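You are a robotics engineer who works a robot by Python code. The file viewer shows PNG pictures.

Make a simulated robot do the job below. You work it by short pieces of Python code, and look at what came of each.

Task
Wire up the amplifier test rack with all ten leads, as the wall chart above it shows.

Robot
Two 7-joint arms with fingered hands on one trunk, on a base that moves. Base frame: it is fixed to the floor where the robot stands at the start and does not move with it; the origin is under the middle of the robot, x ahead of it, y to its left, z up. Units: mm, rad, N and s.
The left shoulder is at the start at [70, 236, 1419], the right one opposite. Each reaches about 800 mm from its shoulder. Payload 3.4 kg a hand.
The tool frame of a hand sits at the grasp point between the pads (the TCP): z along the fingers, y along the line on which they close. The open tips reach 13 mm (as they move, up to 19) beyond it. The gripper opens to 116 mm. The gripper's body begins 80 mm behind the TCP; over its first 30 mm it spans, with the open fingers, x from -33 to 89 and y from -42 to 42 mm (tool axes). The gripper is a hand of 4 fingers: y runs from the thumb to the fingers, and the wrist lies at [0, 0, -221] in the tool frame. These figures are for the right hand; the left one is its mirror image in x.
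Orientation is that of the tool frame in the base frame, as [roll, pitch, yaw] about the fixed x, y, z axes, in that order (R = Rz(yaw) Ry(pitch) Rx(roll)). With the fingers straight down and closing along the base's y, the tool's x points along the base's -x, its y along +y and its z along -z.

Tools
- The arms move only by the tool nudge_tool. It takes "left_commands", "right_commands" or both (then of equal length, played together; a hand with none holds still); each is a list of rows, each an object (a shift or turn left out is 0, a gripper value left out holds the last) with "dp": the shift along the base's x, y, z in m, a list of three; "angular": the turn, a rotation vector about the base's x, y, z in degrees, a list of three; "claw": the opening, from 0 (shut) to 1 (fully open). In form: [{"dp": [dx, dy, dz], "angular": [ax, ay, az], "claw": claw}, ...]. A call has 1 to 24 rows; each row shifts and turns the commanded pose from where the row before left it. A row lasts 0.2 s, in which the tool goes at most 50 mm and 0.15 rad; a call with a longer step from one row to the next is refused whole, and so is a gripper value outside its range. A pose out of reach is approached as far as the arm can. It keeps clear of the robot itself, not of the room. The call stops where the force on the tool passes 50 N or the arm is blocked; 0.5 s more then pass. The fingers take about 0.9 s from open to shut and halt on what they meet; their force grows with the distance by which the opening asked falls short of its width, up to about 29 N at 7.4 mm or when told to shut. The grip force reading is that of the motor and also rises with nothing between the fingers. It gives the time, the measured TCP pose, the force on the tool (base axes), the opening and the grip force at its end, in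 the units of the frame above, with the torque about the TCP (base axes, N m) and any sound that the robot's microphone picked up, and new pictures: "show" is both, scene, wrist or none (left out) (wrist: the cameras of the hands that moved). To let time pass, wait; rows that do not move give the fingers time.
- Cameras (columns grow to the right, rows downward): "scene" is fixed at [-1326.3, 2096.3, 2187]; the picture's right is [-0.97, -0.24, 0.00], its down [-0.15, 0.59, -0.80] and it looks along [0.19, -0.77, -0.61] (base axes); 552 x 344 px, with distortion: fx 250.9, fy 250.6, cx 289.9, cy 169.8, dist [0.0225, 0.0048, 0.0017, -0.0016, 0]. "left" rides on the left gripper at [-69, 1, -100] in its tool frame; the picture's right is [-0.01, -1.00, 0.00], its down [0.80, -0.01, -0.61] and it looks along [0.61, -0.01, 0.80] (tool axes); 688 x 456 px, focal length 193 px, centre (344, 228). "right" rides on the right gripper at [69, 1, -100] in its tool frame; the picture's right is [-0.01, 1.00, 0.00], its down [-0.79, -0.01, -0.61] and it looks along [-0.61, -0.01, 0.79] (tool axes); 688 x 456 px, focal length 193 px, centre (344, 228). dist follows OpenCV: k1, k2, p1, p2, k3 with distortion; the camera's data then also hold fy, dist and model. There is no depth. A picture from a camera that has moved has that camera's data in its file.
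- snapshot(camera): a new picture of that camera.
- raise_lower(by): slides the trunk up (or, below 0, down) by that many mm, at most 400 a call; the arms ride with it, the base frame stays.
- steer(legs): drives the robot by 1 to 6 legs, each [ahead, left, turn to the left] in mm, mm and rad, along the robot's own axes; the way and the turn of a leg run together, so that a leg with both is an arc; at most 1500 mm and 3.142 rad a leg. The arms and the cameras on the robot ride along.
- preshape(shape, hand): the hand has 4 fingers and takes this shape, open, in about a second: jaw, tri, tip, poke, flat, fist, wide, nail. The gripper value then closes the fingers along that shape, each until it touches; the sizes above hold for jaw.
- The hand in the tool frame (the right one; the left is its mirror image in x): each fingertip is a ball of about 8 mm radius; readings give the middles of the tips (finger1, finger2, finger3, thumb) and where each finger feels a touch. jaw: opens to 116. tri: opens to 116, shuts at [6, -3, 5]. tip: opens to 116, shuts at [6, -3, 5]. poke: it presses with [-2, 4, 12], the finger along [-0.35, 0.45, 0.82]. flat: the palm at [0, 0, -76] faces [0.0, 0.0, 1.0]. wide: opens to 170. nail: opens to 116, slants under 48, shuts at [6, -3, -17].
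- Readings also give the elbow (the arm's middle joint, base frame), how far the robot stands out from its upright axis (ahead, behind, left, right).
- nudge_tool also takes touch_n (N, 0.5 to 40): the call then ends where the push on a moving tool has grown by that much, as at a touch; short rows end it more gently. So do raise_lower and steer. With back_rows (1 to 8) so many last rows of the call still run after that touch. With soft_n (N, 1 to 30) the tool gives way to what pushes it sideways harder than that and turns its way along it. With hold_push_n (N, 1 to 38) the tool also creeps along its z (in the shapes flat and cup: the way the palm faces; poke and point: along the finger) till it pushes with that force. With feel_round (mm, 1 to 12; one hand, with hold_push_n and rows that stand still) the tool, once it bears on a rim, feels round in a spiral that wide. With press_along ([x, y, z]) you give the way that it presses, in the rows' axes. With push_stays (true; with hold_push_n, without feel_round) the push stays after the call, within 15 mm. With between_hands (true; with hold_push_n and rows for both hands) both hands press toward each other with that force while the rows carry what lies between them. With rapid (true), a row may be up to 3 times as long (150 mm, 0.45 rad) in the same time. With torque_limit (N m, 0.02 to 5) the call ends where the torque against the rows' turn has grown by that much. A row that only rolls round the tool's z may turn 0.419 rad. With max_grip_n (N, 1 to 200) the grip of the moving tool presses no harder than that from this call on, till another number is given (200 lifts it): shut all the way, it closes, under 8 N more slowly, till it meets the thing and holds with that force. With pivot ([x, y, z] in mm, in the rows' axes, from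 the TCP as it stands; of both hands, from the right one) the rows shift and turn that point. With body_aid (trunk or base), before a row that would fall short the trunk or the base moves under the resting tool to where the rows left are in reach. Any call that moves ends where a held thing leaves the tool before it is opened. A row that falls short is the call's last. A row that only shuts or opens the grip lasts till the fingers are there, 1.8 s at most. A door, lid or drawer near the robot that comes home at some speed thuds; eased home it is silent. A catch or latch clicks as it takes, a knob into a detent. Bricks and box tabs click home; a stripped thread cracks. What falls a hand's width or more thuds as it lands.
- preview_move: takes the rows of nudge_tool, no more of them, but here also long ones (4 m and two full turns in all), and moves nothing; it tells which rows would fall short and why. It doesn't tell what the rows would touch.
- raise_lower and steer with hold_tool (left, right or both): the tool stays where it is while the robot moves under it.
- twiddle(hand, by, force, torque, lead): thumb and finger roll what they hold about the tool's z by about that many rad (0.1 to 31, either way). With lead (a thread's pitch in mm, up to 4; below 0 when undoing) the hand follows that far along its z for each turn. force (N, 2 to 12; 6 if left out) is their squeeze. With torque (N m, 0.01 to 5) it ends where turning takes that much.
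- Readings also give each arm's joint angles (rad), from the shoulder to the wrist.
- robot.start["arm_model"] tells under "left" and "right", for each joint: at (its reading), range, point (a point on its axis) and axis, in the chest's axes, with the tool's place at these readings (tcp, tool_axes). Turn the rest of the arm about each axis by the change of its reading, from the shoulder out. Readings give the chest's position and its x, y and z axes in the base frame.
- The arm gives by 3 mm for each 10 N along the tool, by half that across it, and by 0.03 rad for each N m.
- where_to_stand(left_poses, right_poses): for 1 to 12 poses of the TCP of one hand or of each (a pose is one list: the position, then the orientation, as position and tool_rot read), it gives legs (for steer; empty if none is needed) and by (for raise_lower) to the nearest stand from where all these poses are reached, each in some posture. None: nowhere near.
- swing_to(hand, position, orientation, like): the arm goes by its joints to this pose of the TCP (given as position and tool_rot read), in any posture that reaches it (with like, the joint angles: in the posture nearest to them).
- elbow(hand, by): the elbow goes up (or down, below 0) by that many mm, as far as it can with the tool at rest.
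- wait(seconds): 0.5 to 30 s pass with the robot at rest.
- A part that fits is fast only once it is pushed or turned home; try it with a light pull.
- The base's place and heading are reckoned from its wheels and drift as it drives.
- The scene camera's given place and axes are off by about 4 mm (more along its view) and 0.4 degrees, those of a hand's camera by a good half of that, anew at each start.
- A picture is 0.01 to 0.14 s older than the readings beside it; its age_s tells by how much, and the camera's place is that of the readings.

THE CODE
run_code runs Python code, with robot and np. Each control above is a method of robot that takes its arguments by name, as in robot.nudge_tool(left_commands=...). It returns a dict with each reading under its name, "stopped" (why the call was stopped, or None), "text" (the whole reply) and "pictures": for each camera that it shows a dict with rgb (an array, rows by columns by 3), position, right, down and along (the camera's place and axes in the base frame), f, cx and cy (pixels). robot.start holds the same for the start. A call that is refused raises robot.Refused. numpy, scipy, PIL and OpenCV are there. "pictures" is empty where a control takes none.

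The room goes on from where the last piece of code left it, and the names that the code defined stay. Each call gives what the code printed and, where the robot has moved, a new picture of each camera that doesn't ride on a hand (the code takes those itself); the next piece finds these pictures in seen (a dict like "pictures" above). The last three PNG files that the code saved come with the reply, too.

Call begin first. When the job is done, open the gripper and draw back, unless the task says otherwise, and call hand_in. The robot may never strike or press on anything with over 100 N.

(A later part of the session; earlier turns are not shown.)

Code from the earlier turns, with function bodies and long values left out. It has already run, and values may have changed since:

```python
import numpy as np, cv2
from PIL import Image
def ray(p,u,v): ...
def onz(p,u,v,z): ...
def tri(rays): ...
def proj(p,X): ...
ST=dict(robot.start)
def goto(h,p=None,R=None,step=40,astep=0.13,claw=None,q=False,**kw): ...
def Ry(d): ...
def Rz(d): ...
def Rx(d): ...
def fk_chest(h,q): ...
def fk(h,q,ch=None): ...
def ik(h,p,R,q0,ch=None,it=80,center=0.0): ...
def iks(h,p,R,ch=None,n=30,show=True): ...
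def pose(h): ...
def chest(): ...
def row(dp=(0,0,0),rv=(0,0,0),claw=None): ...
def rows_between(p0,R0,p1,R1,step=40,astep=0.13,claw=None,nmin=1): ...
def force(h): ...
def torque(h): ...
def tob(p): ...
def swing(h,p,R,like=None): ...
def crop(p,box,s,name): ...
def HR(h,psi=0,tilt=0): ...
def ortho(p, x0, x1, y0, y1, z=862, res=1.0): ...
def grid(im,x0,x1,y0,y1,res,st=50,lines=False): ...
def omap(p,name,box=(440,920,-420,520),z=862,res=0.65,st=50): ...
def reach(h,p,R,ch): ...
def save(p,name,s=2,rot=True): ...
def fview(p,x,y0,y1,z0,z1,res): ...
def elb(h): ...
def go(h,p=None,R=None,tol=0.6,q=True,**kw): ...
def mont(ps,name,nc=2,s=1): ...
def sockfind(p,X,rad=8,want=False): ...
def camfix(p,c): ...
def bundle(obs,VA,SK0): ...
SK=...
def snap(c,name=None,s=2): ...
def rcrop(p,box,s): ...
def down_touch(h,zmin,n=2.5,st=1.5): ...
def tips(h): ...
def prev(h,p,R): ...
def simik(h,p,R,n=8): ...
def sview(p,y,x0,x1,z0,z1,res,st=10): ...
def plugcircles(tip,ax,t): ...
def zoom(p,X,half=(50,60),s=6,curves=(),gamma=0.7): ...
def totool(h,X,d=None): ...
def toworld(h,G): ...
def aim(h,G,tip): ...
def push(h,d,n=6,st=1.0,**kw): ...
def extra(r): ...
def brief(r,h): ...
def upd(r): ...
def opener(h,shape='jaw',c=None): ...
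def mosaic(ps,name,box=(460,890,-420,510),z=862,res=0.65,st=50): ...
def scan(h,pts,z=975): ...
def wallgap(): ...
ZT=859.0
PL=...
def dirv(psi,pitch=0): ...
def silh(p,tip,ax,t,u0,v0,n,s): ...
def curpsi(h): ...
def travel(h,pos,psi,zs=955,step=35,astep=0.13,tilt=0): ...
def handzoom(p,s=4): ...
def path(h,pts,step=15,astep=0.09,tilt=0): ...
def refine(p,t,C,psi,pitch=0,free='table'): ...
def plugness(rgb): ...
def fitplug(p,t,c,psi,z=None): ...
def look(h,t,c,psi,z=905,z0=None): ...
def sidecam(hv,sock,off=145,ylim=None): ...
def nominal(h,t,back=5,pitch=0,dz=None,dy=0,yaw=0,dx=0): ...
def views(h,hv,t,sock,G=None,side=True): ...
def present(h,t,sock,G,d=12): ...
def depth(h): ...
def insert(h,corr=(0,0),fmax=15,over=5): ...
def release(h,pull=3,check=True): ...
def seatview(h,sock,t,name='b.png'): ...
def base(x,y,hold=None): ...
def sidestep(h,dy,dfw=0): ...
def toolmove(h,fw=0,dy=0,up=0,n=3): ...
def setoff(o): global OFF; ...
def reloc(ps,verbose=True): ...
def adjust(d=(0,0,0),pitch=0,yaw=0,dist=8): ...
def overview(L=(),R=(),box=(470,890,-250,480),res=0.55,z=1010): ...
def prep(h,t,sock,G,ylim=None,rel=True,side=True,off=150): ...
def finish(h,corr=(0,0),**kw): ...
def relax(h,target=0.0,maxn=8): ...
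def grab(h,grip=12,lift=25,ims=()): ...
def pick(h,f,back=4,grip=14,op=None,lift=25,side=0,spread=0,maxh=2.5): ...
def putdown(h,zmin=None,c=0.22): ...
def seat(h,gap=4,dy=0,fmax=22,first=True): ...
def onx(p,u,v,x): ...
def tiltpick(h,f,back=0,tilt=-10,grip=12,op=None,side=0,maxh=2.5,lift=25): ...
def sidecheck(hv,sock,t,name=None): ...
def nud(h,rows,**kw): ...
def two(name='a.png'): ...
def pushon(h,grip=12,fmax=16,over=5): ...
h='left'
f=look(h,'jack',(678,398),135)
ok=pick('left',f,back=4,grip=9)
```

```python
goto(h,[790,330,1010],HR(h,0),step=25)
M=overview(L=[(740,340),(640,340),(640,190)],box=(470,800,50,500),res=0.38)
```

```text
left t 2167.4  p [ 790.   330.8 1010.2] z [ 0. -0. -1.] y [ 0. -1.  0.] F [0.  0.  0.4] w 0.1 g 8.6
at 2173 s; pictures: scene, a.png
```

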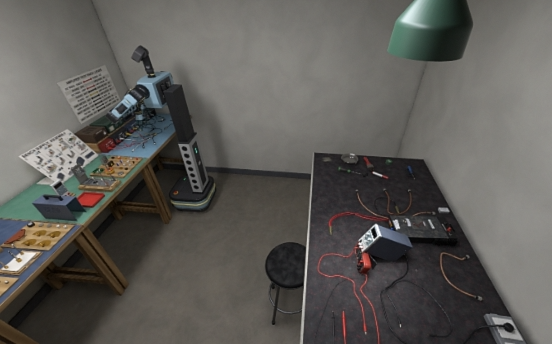

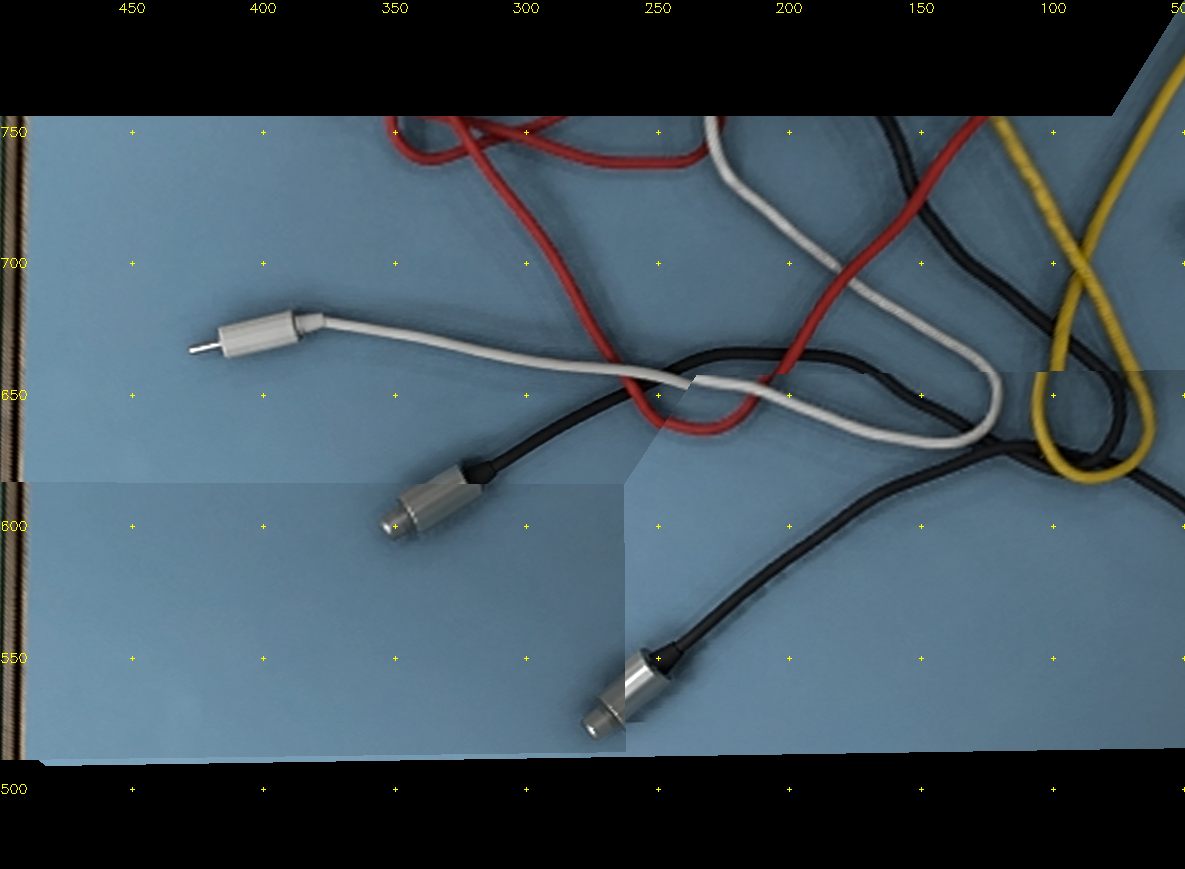

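```python
f=look(h,'jack',(672,402),103);im=f['im']
Image.fromarray(im).save('b.png')
if f['score']>0.45: ok=pick('left',f,back=3,grip=9);print(ok)
```

```text
coarse [675.58 402.21 865.  ] 103.5
plug [675.67 401.4  865.  ] 103.4 score 0.56
   first touch z 852.1 now 852.1 mat 851.2 [None, None, None, [-19.9, -14.9, -9.0]]
left t 2189.2  p [682.4 379.6 875.7] z [ 0.    0.01 -1.  ] y [0.97 0.23 0.  ] F [ 0.1  0.2 -0.1] w 1.3 g 5.5
   tips [[-19.2, 8.5, -17.3], [19.3, 11.2, -17.3], [18.7, -10.2, -18.5], [-18.9, -7.9, -17.3]] touch [None, [19.1, 4.8, -15.0], [18.7, -4.9, -16.1], None]
True
at 2189 s; pictures: scene, b.png, a.png
```

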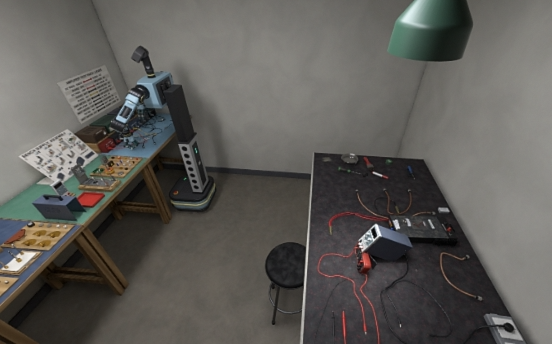

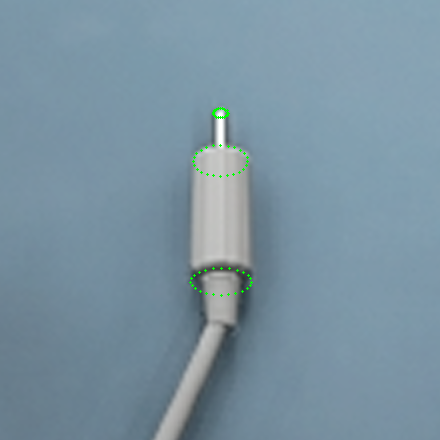

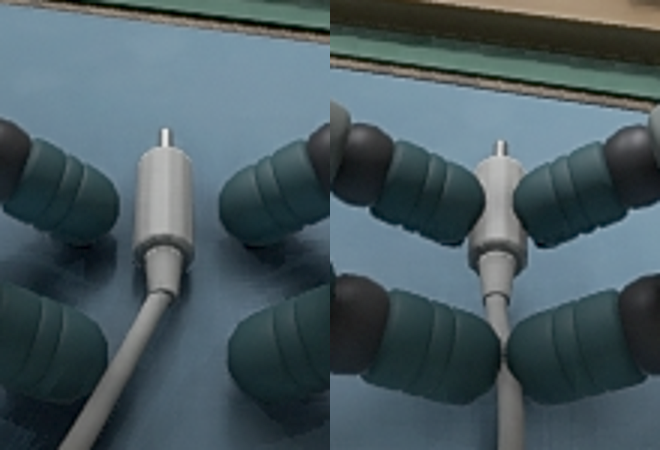

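```python
def regrip(h,t,psi,grip=9,push=6,tilt=-2.5,fw=0):
    m=PL[t];op=(2*m['r']+8)/116;p,R=pose(h);zc=ZT-7.8
    goto(h,[p[0],p[1],zc+9],HR(h,psi,tilt),step=5,q=True)
    nud(h,[row([0,0,-1.5])]*5,touch_n=2.5)
    nud(h,[row(claw=op*0.7),row(claw=op),row()])
    if fw: toolmove(h,fw=fw,n=2)
    nud(h,[row([0,0,-1])]*4,touch_n=3);r=nud(h,[row()]*5,hold_push_n=push);brief(r,h);tips(h);p1=snap(h)
    return p1
def grab2(h,grip=9,push=6,ims=(),lift=20):
    r=nud(h,[row(claw=0.0)]+[row()]*2,max_grip_n=grip,hold_push_n=push);tips(h)
    r=nud(h,[row([0,0,lift/5])]*5);brief(r,h);tips(h)
    mont([handzoom(x,3) for x in list(ims)+[snap(h)]],'a.png',len(ims)+1)
p1=regrip(h,'jack',103.4)
Image.fromarray(handzoom(p1,4)).save('a.png')
```

```text
left t 2196.4  p [681.  380.5 852.4] z [ 0.01 -0.04 -1.  ] y [0.97 0.24 0.  ] F [0.1 0.4 6.5] w 20.3 g 0.0
   tips [[-18.6, 17.3, -17.1], [19.3, 18.3, -18.0], [18.3, -19.1, -18.5], [-19.2, -18.4, -16.9]] touch [None, [22.9, 16.0, -9.0], [23.0, -16.1, -9.4], None]
at 2196 s; pictures: scene, a.png
```

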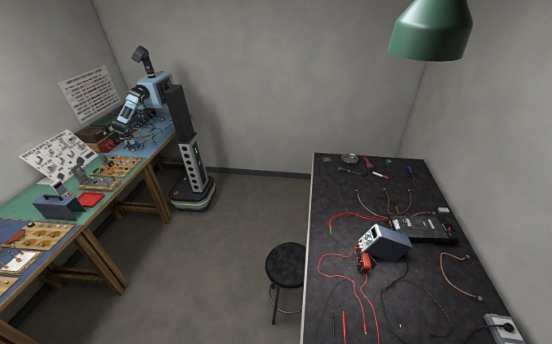

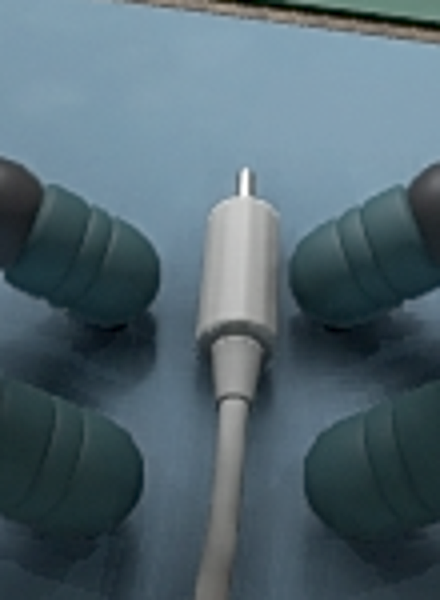

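```python
d=dirv(103.4-90)*1.5-dirv(103.4)*1.0
nud(h,[row(d/2)]*2+[row()]*2,hold_push_n=5)
grab2(h,9,6,[snap(h)])
```

```text
tips [[-19.0, 6.9, -17.4], [19.4, 10.5, -18.4], [19.4, -10.2, -18.2], [-19.2, -6.1, -17.3]] touch [None, [19.0, 6.3, -15.8], [18.7, -5.7, -16.3], None]
left t 2200.6  p [682.7 378.2 869.5] z [ 0.01 -0.04 -1.  ] y [ 0.97  0.24 -0.  ] F [1.1 0.6 0.3] w 0.0 g 9.0
   tips [[-19.0, 6.9, -17.4], [19.4, 10.5, -18.4], [19.4, -10.2, -18.2], [-19.2, -6.1, -17.3]] touch [None, [19.2, 5.6, -16.1], [18.3, -5.7, -16.5], None]
at 2201 s; pictures: scene, a.png
```

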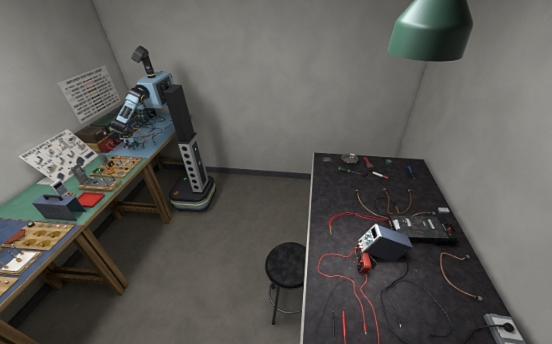

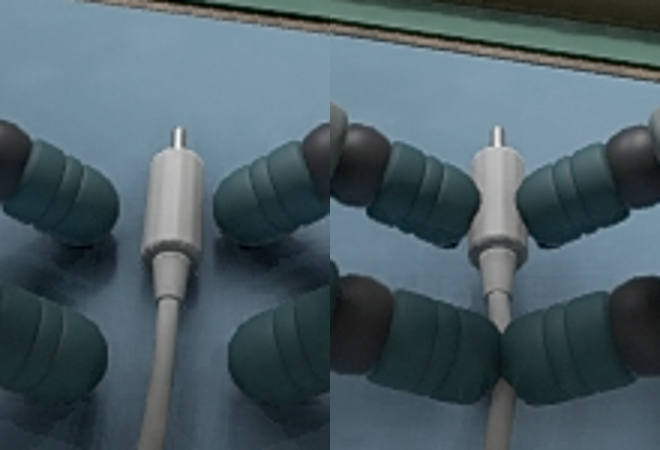

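```python
def tz(h):
    T=[t for t in (ST.get(h+'_touch') or []) if t];return round(float(np.mean([t[2] for t in T])),1) if T else None
nud(h,[row(claw=0.0),row()],max_grip_n=6)
for w in [(690,370,880,70),(705,350,885,35),(725,335,890,0),(765,330,915,0)]:
    path(h,[w],step=10,astep=0.07);print(tz(h),ST['left_grip_force'])
    if tz(h) is None or tz(h)>-14.3: break
p=snap('left');Image.fromarray(np.hstack([handzoom(p,4),cv2.resize(np.ascontiguousarray(p['rgb'][::-1,::-1]),(905,600))])).save('a.png')
```

```text
left t 2203.4  p [689.7 370.7 879.9] z [ 0.   -0.01 -1.  ] y [ 0.94 -0.35  0.  ] F [ 0.2  0.4 -0.4] w 0.0 g 6.1
-16.0 6.1
left t 2205.7  p [706.5 349.9 886.6] z [-0.  0. -1.] y [ 0.57 -0.82 -0.  ] F [0.7 0.3 0.1] w 0.0 g 6.1
-15.9 6.1
left t 2207.9  p [724.2 335.3 890. ] z [ 0. -0. -1.] y [ 0.01 -1.    0.  ] F [-0.4  0.7  1.2] w 0.0 g 5.9
-16.2 5.9
left t 2209.3  p [765.6 331.1 915.1] z [ 0. -0. -1.] y [-0. -1.  0.] F [-0.  -0.7  0.3] w 0.0 g 6.2
-16.1 6.2
at 2209 s; pictures: scene, a.png
```

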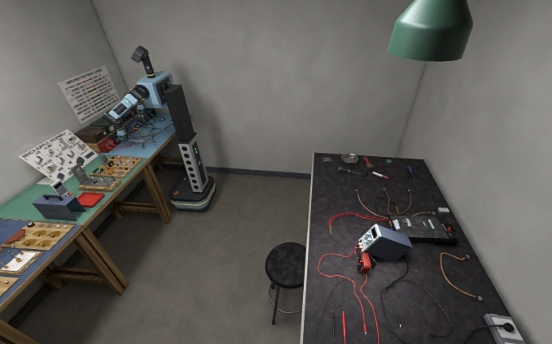

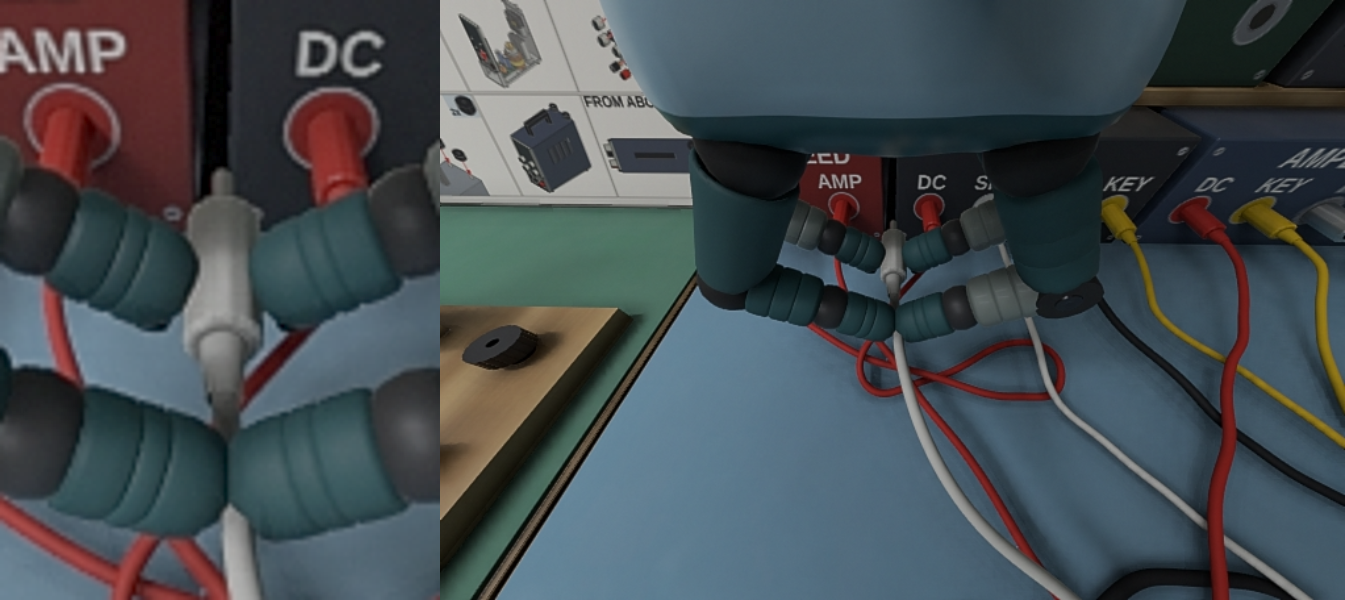

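```python
X=SK['spk'];pos=[850,110,1040]
travel('right',pos,25,tilt=10);go('right',pos,HR('right',25,10),tol=5);pa=snap('right')
sidecam('right','spk',off=150,ylim=180);pb=snap('right');print(tz(h))
for w in [(790,330,955,0),(815,330,985,0),(850,330,990,0)]:
    path(h,[w],step=8);print(tz(h),ST['left_grip_force'])
    if tz(h) is None or tz(h)>-14.3: raise RuntimeError('creep')
reloc([snap(h),pa,pb])
present(h,'jack','spk',nominal('left','jack',back=3,dz=-14.5));views(h,'right','jack','spk');print(tz(h))
```

```text
right t 2217.8  p [ 849.8  180.8 1019.8] z [ 0.09  0.64 -0.76] y [-0.99  0.14 -0.  ] F [-0.3 -0.2 -0.8] w 116.2 g 0.1
   q [0.412, 0.162, -0.497, 1.4, 0.915, -1.297, -2.592] elbow [ 550.  -88. 1180.]
-15.6
left t 2219.5  p [788.5 330.9 956. ] z [ 0.  0. -1.] y [-0. -1. -0.] F [ 0.3 -0.1 -0.5] w 0.0 g 5.6
-15.4 5.6
left t 2221.0  p [814.1 328.2 984.1] z [-0. -0. -1.] y [-0. -1.  0.] F [-0.6  0.4 -1.1] w 0.0 g 5.6
-16.2 5.6
left t 2222.6  p [850.9 330.1 989.8] z [-0.  0. -1.] y [-0. -1. -0.] F [-0.1  0.7  1.1] w 0.0 g 6.2
-16.7 6.2
reloc 5 ['spk', 'swr_tx', 'swr_tx', 'swr_ant', 'counter'] off [-0.4 -3.9 -5.9] rms px 1.08
left t 2225.4  p [875.7 330.6 981.5] z [ 0.  0. -1.] y [-0. -1. -0.] F [ 0.5 -0.2 -0.6] w 0.0 g 6.0
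tip-socket [-13.9   0.1   0.5] axis [ 1. -0.  0.]
-15.9
at 2225 s; pictures: scene, a.png
```

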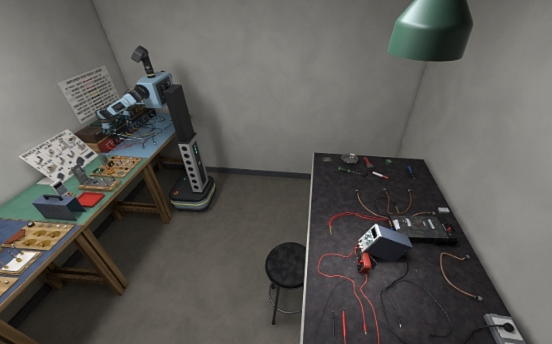

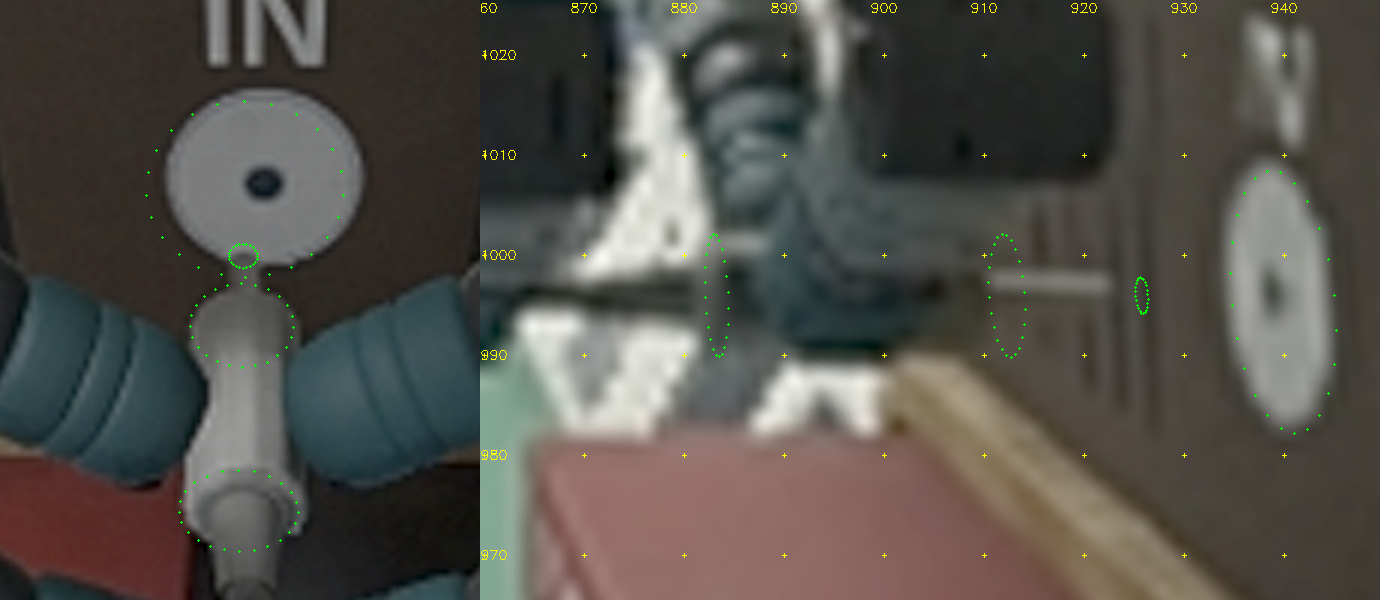

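```python
adjust((-2.8,2.6,0.2),pitch=-0.5,dist=4)
views(h,'right','jack','spk');print(tz(h))
```

```text
left t 2227.5  p [889.6 328.2 979.3] z [ 0.01 -0.   -1.  ] y [-0. -1.  0.] F [0.4 0.  0.7] w 0.0 g 5.4
tip-socket [-2.9  0.5 -1. ] axis [ 1. -0.  0.]
-15.9
at 2227 s; pictures: scene, a.png
```

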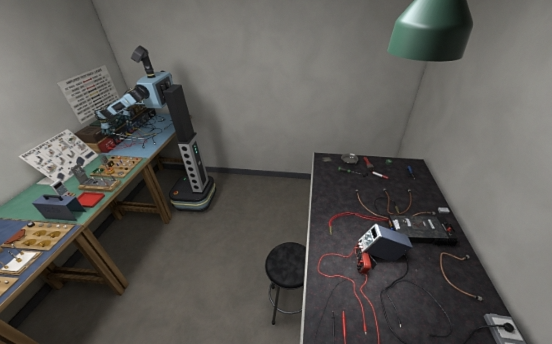

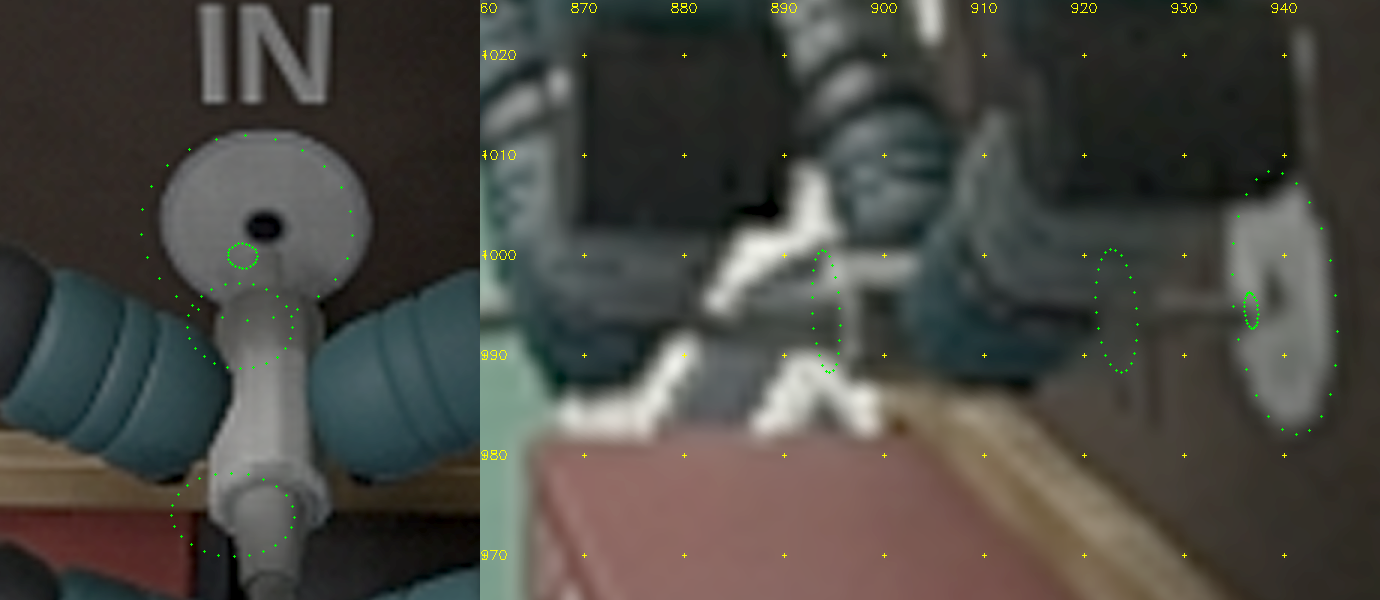

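```python
r=nud(h,[row([0,0.15,0.85])]*2+[row()]*3)
views(h,'right','jack','spk');im1=np.array(Image.open('a.png'))
r=nud(h,[row([1,0,0])]*8+[row()]*2,touch_n=3);brief(r,h);print(depth(h),tz(h))
views(h,'right','jack','spk');Image.fromarray(im1).save('b.png')
```

```text
tip-socket [-2.4  1.6  1.2] axis [ 1. -0.  0.]
left t 2231.0 STOP:stopped in row 10 (left hand): the force on the tool changed by as much as was asked p [896.7 327.1 981.5] z [ 0.01 -0.   -1.  ] y [-0. -1.  0.] F [-2.4 -0.1 -0.1] w 0.0 g 6.2
[ 4.18 -0.49  1.25] -16.0
tip-socket [ 4.2 -0.5  1.3] axis [ 1. -0.  0.]
at 2231 s; pictures: scene, a.png, b.png
```

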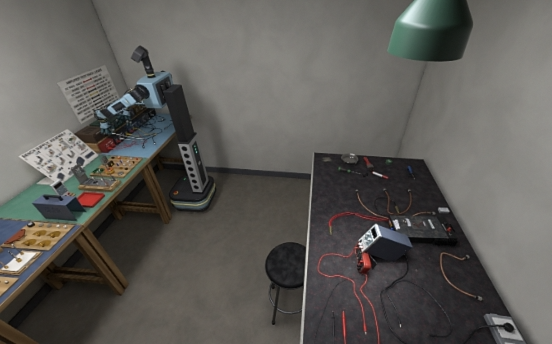

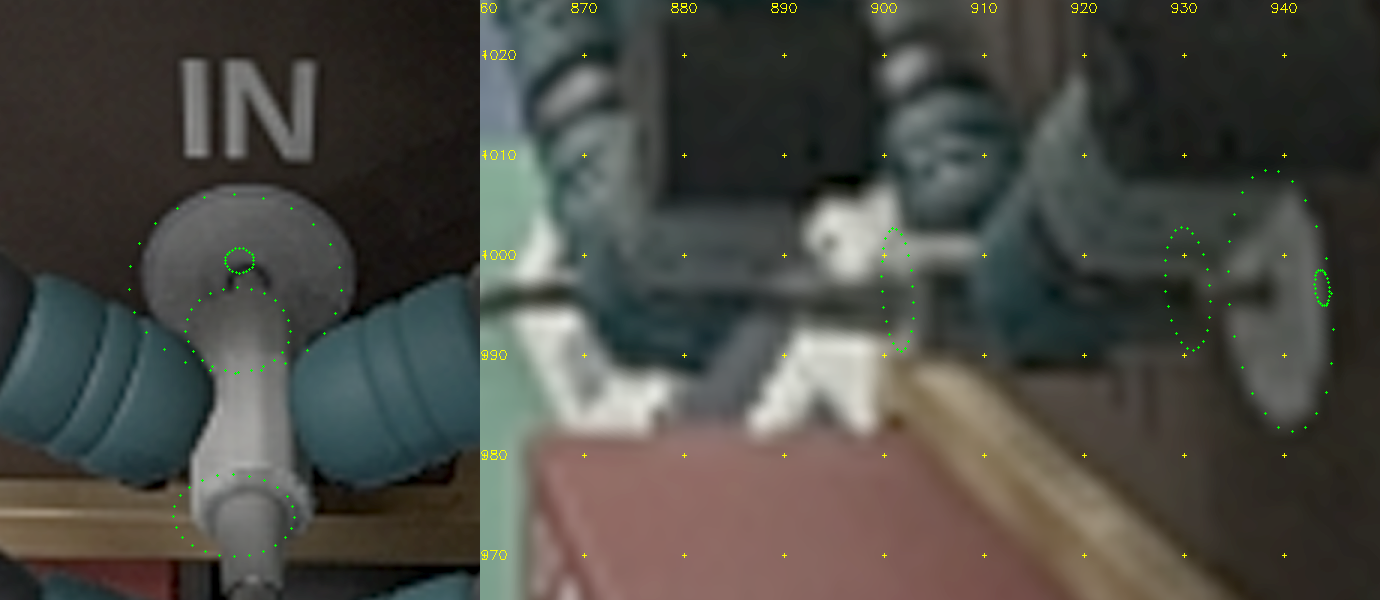

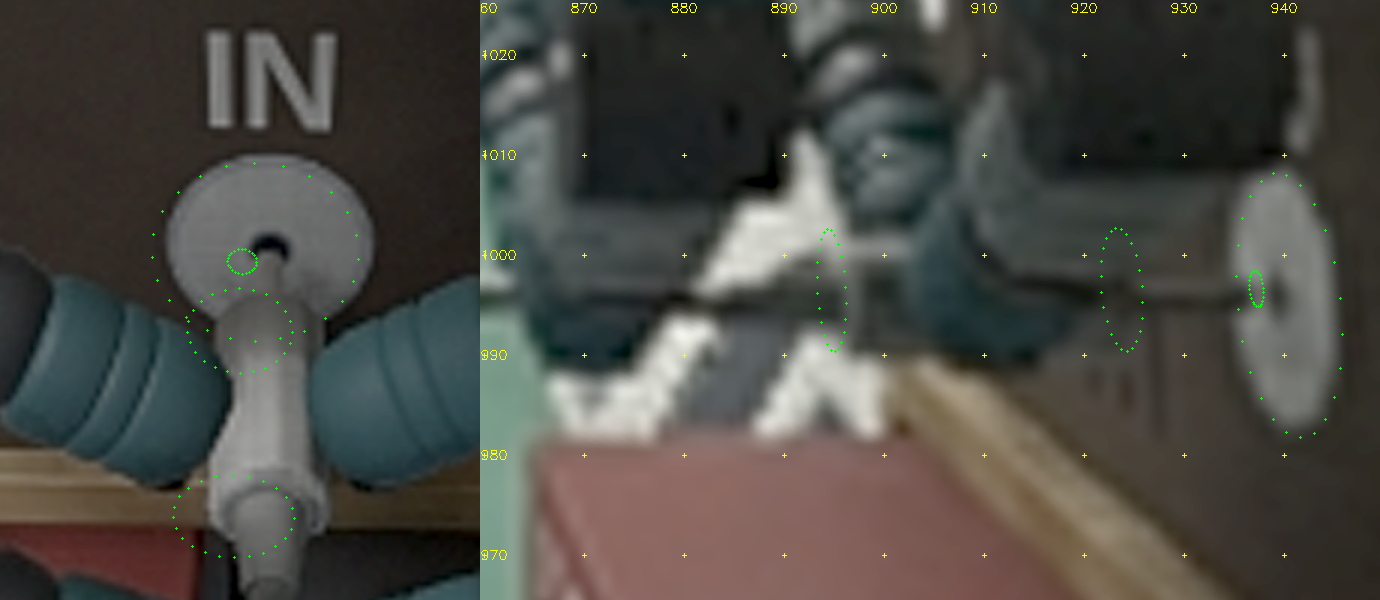

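```python
nud(h,[row([1,0,-0.3])]*2)
pushon('left',grip=12)
```

```text
d [ 7.3 -0.4  0.2] F [-5.2  1.6  1.7] g 9.4 
  d [ 7.7  0.2 -0.6] F [-8.   0.7  0.7] g 5.1 
  d [9.3 0.4 1.1] F [-10.7   1.7   1.5] g 4.8 
  d [10.2 -0.1  1.5] F [-10.7   0.6   3.1] g 5.3 
  d [12.6 -0.3  3.3] F [-9.7  1.3  4.2] g 5.4 
  d [14.9  0.2  3. ] F [-10.6   1.1   5.7] g 5.2 
  d [16.8  0.5  3.2] F [-9.9  1.1  4.8] g 12.2 
  d [18.1 -0.5  4. ] F [-11.6  -0.1   4.8] g 12.4 
  d [19.7 -1.5  4.3] F [-12.3   1.1   4.3] g 11.7 
no snap
tip-socket [19.7 -1.5  4.3] axis [ 1. -0.  0.]
at 2243 s; pictures: scene, a.png
```

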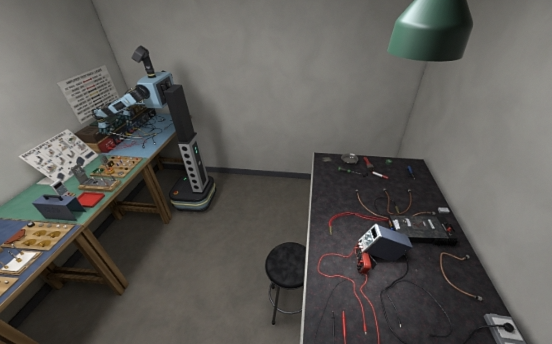

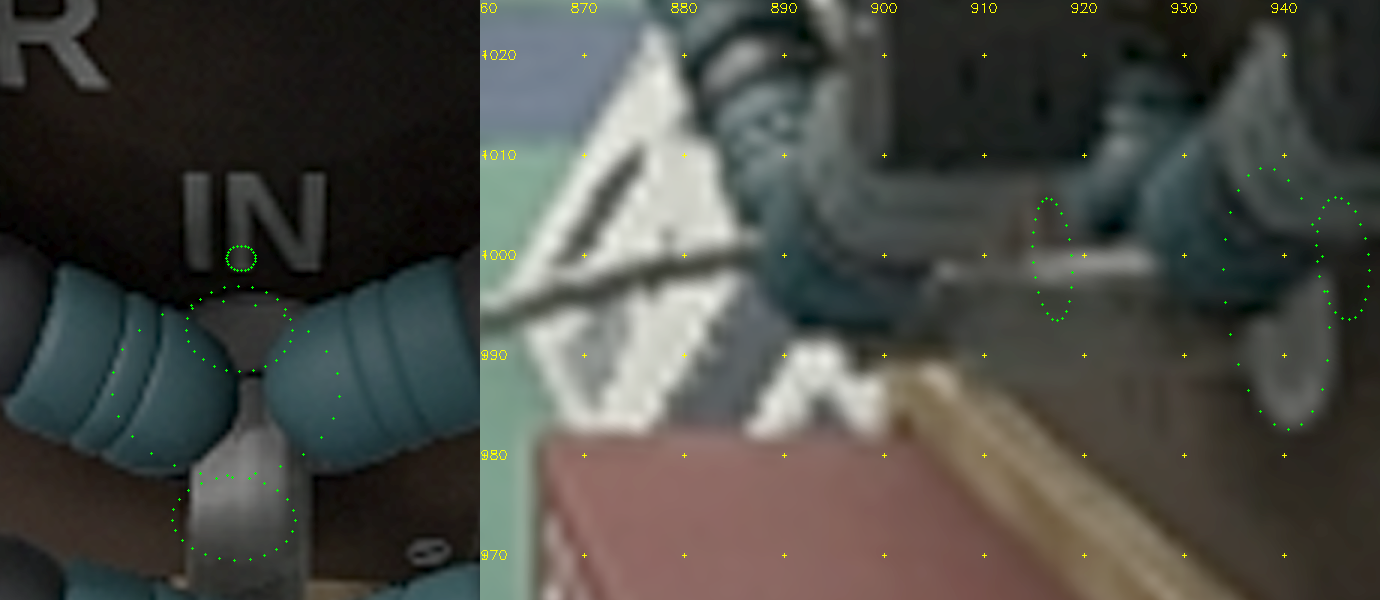

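```python
r=nud(h,[row([-1,0,0.5],claw=0.06),row([-1.5,0,0.5],claw=0.12),row([-1.5,0,0],claw=0.18),row([-1,0,0])]);brief(r,h)
nud(h,[row([-3,0,6])]*4+[row([-4,0,10])]*2)
im=sidecheck('right','spk','jack');im2=seatview(h,'spk','jack',None)
Image.fromarray(np.hstack([im,im2[:500]])).save('a.png')
```

```text
left t 2244.7  p [912.2 329.  984.2] z [ 0.01 -0.   -1.  ] y [-0. -1.  0.] F [-3.   0.2 -0.1] w 22.8 g 0.1
at 2247 s; pictures: scene, a.png
```

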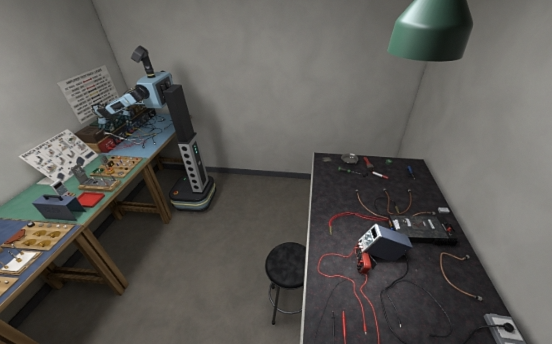

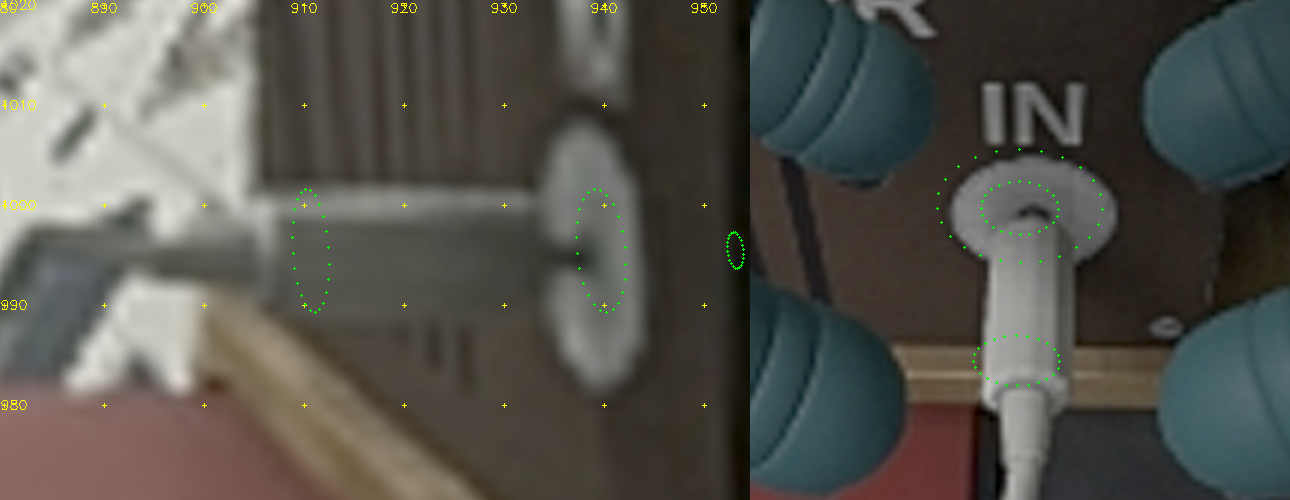

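```python
SK['spk']=SK['spk']+[-0.8,-2,0]
seat('left',gap=4.5,dy=0,first=False)
```

```text
left t 2256.9  p [ 895.7  328.3 1000.7] z [-0.  0. -1.] y [-0. -1. -0.] F [ 0.5  0.9 -0.7] w 14.7 g 29.0
   tips [[-18.8, 2.2, -0.8], [18.3, 10.1, 1.5], [19.5, -11.0, 2.2], [-19.2, -7.1, 1.2]] touch [None, [18.6, 6.3, 3.1], [19.7, -6.3, 1.7], None]
  moved -1.3 F [-5.4 -1.2  0.8] 
  moved 0.5 F [-9.2  0.1  0.4] 
  moved 1.5 F [-11.   -0.2  -0.5] 
   >>> heard snap at 2261.3
  moved 4.3 F [-9.3  1.2  0.1] 
SNAP
   pull 3.8
at 2273 s; pictures: scene, b.png
```

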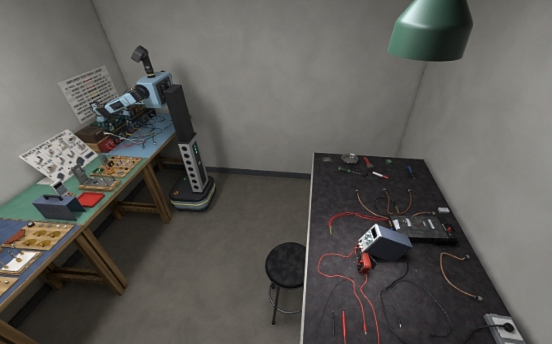

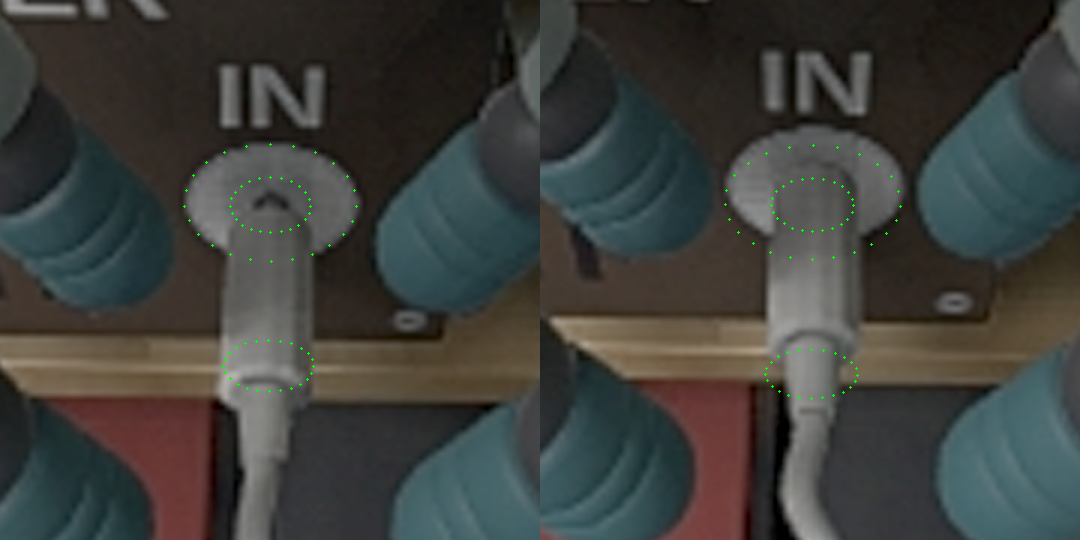

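```python
sidecheck('right','spk','jack','b.png')
goto('left',[800,340,1060],HR('left',0),step=20)
goto('right',[780,100,1050],HR('right',40,20));travel('right',[720,-120,1020],0,zs=1020)
nud('left',[row(claw=1.0)]);upd(robot.preshape(shape='nail',hand='left'))
base(300,160,hold='both')
M=overview(R=[(700,-60)],L=[(720,330),(620,310),(640,160),(760,170)],box=(470,860,-120,500),res=0.48,z=1030)
```

```text
left t 2274.2  p [ 799.3  339.2 1060.7] z [-0.  0. -1.] y [-0. -1. -0.] F [0.6 0.3 0. ] w 22.8 g 0.0
right t 2276.6  p [ 780.1  101.5 1050.9] z [ 0.26  0.22 -0.94] y [-0.65  0.76  0.  ] F [-0.4 -0.8  0. ] w 116.2 g 0.2
base [303.9 163.3   0. ] None L [ 798.  338. 1060.] R [ 720. -120. 1049.]
at 2293 s; pictures: scene, b.png, a.png
```

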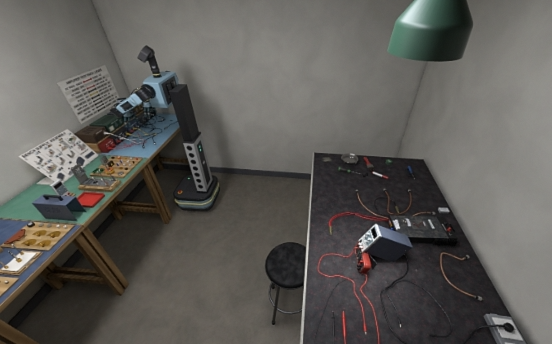

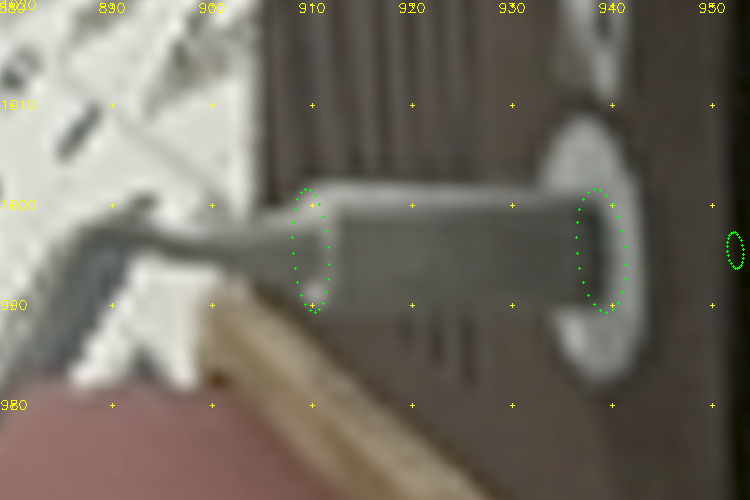

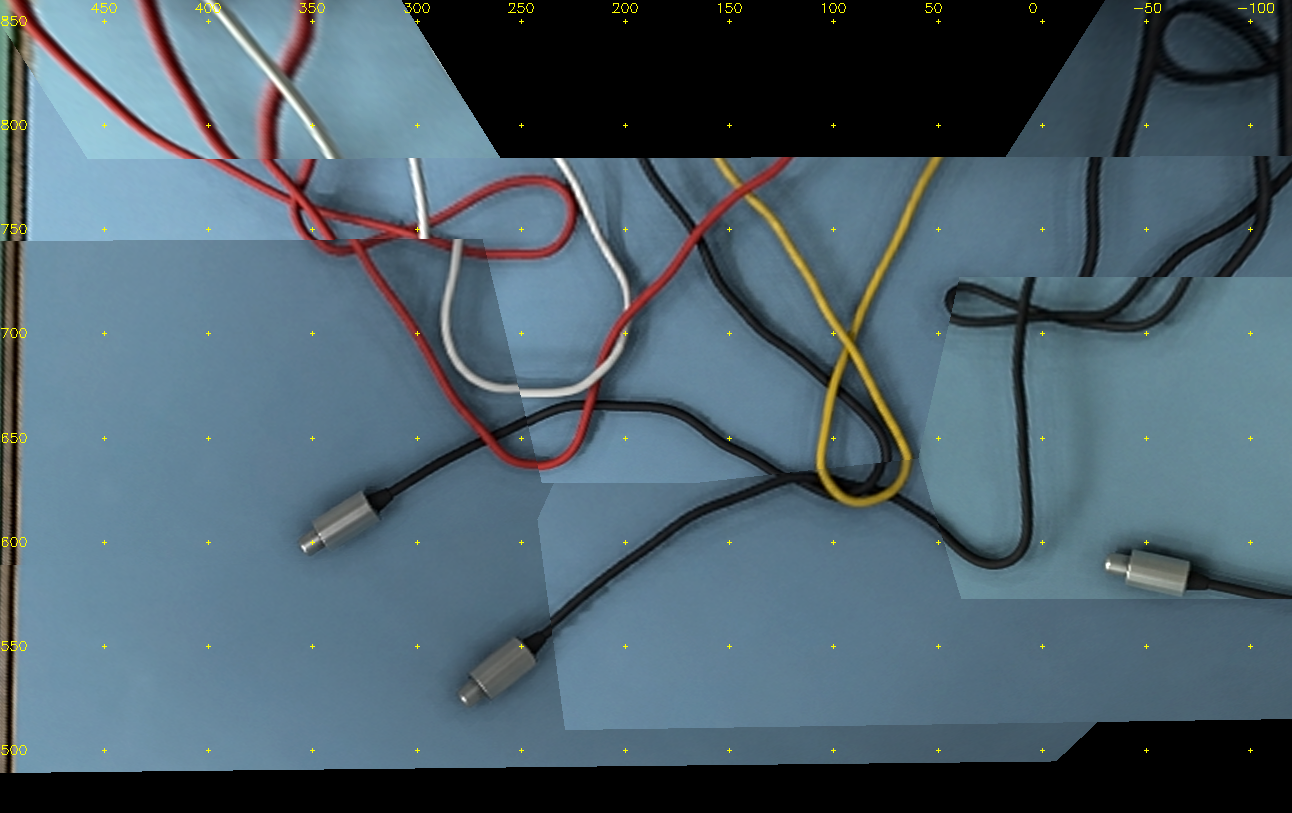

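```python
h='left'
go(h,[665,105,935],HR(h,0),tol=3,step=25) if prev(h,[665,105,935],HR(h,0)) else print('skip')
p=snap(h);omap(p,'b.png',(580,680,40,170),ZT+5,0.14)
travel(h,[600,230,970],60,zs=970)
base(270,135,hold='both')
f=look(h,'coax',(541,260),130)
Image.fromarray(np.hstack([f['im'],cv2.resize(np.ascontiguousarray(f['p']['rgb'][::-1,::-1]),(664,440))])).save('a.png')
```

```text
every row is in reach
base [265.9 136.2   0. ] None L [602. 231. 971.] R [ 700.  -59. 1029.]
  coarse [538.18 264.89 867.4 ] 128.8
plug [541.03 261.26 867.4 ] 128.8 score 0.5
at 2304 s; pictures: scene, b.png, a.png
```

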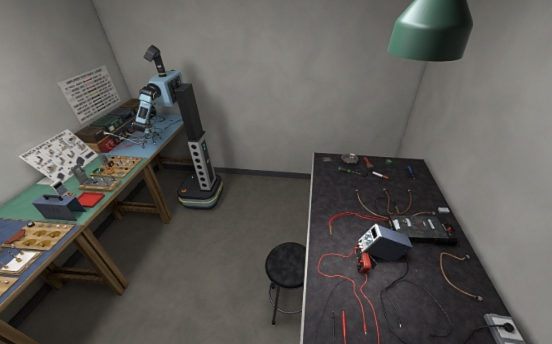

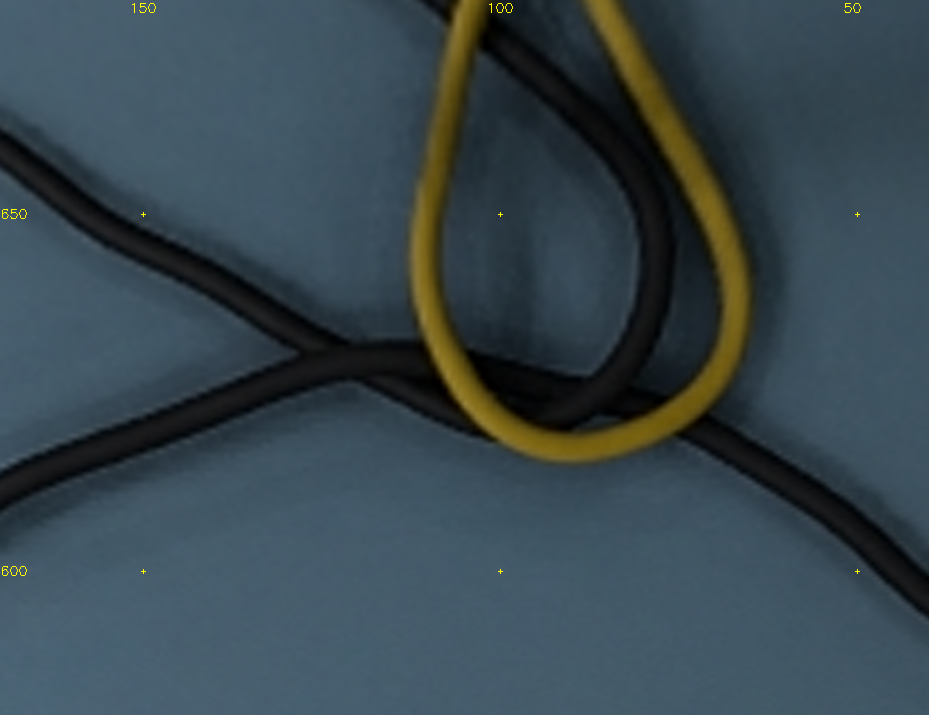

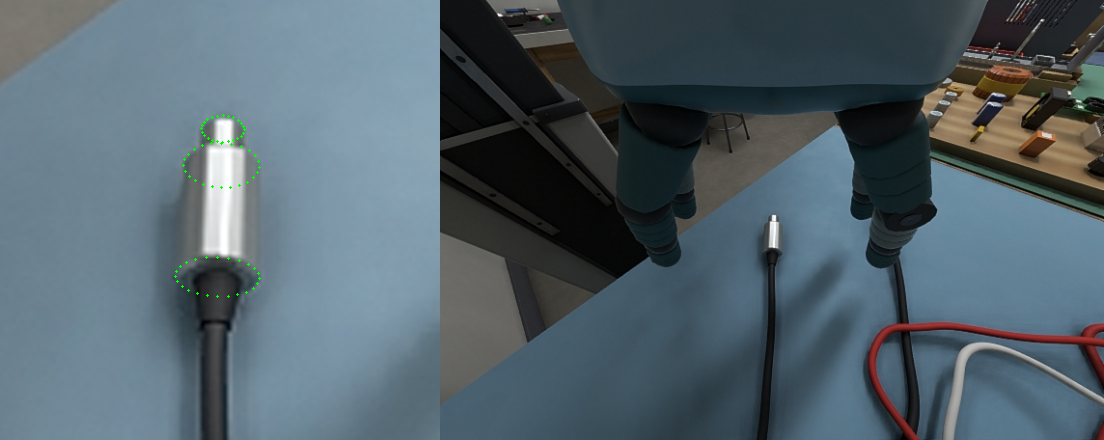

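```python
ok=pick('left',f,back=4,grip=14);print(ok)
if ok:
    print(prev(h,[505,200,915],HR(h,120)))
    path('left',[(530,235,900,128),(505,200,925,120),(520,165,975,80)],step=12);tips('left')
    ps=two('b.png')
```

```text
first touch z 852.6 now 851.8 mat 851.2 [None, [16.7, 17.9, -7.5], [17.0, -18.0, -8.7], [-19.6, -17.8, -9.4]]
left t 2314.9  p [553.  242.7 874.9] z [-0.  0. -1.] y [0.78 0.63 0.  ] F [ 0.6 -0.8 -0.1] w 3.7 g 13.7
   tips [[-19.0, 9.0, -16.1], [18.8, 12.7, -17.8], [18.7, -13.0, -17.9], [-19.4, -8.3, -17.9]] touch [None, [19.5, 8.1, -18.3], [18.7, -7.7, -18.0], None]
True
every row is in reach
True
left t 2318.7  p [521.9 165.7 975. ] z [ 0. -0. -1.] y [ 0.98 -0.18  0.  ] F [-0.  -0.3  0.6] w 3.8 g 13.9
   tips [[-19.0, 9.0, -16.1], [18.8, 12.7, -17.8], [18.7, -13.0, -17.9], [-19.4, -8.3, -17.9]] touch [None, [19.0, 8.1, -18.4], [18.4, -8.1, -18.5], None]
at 2319 s; pictures: scene, a.png, b.png
```

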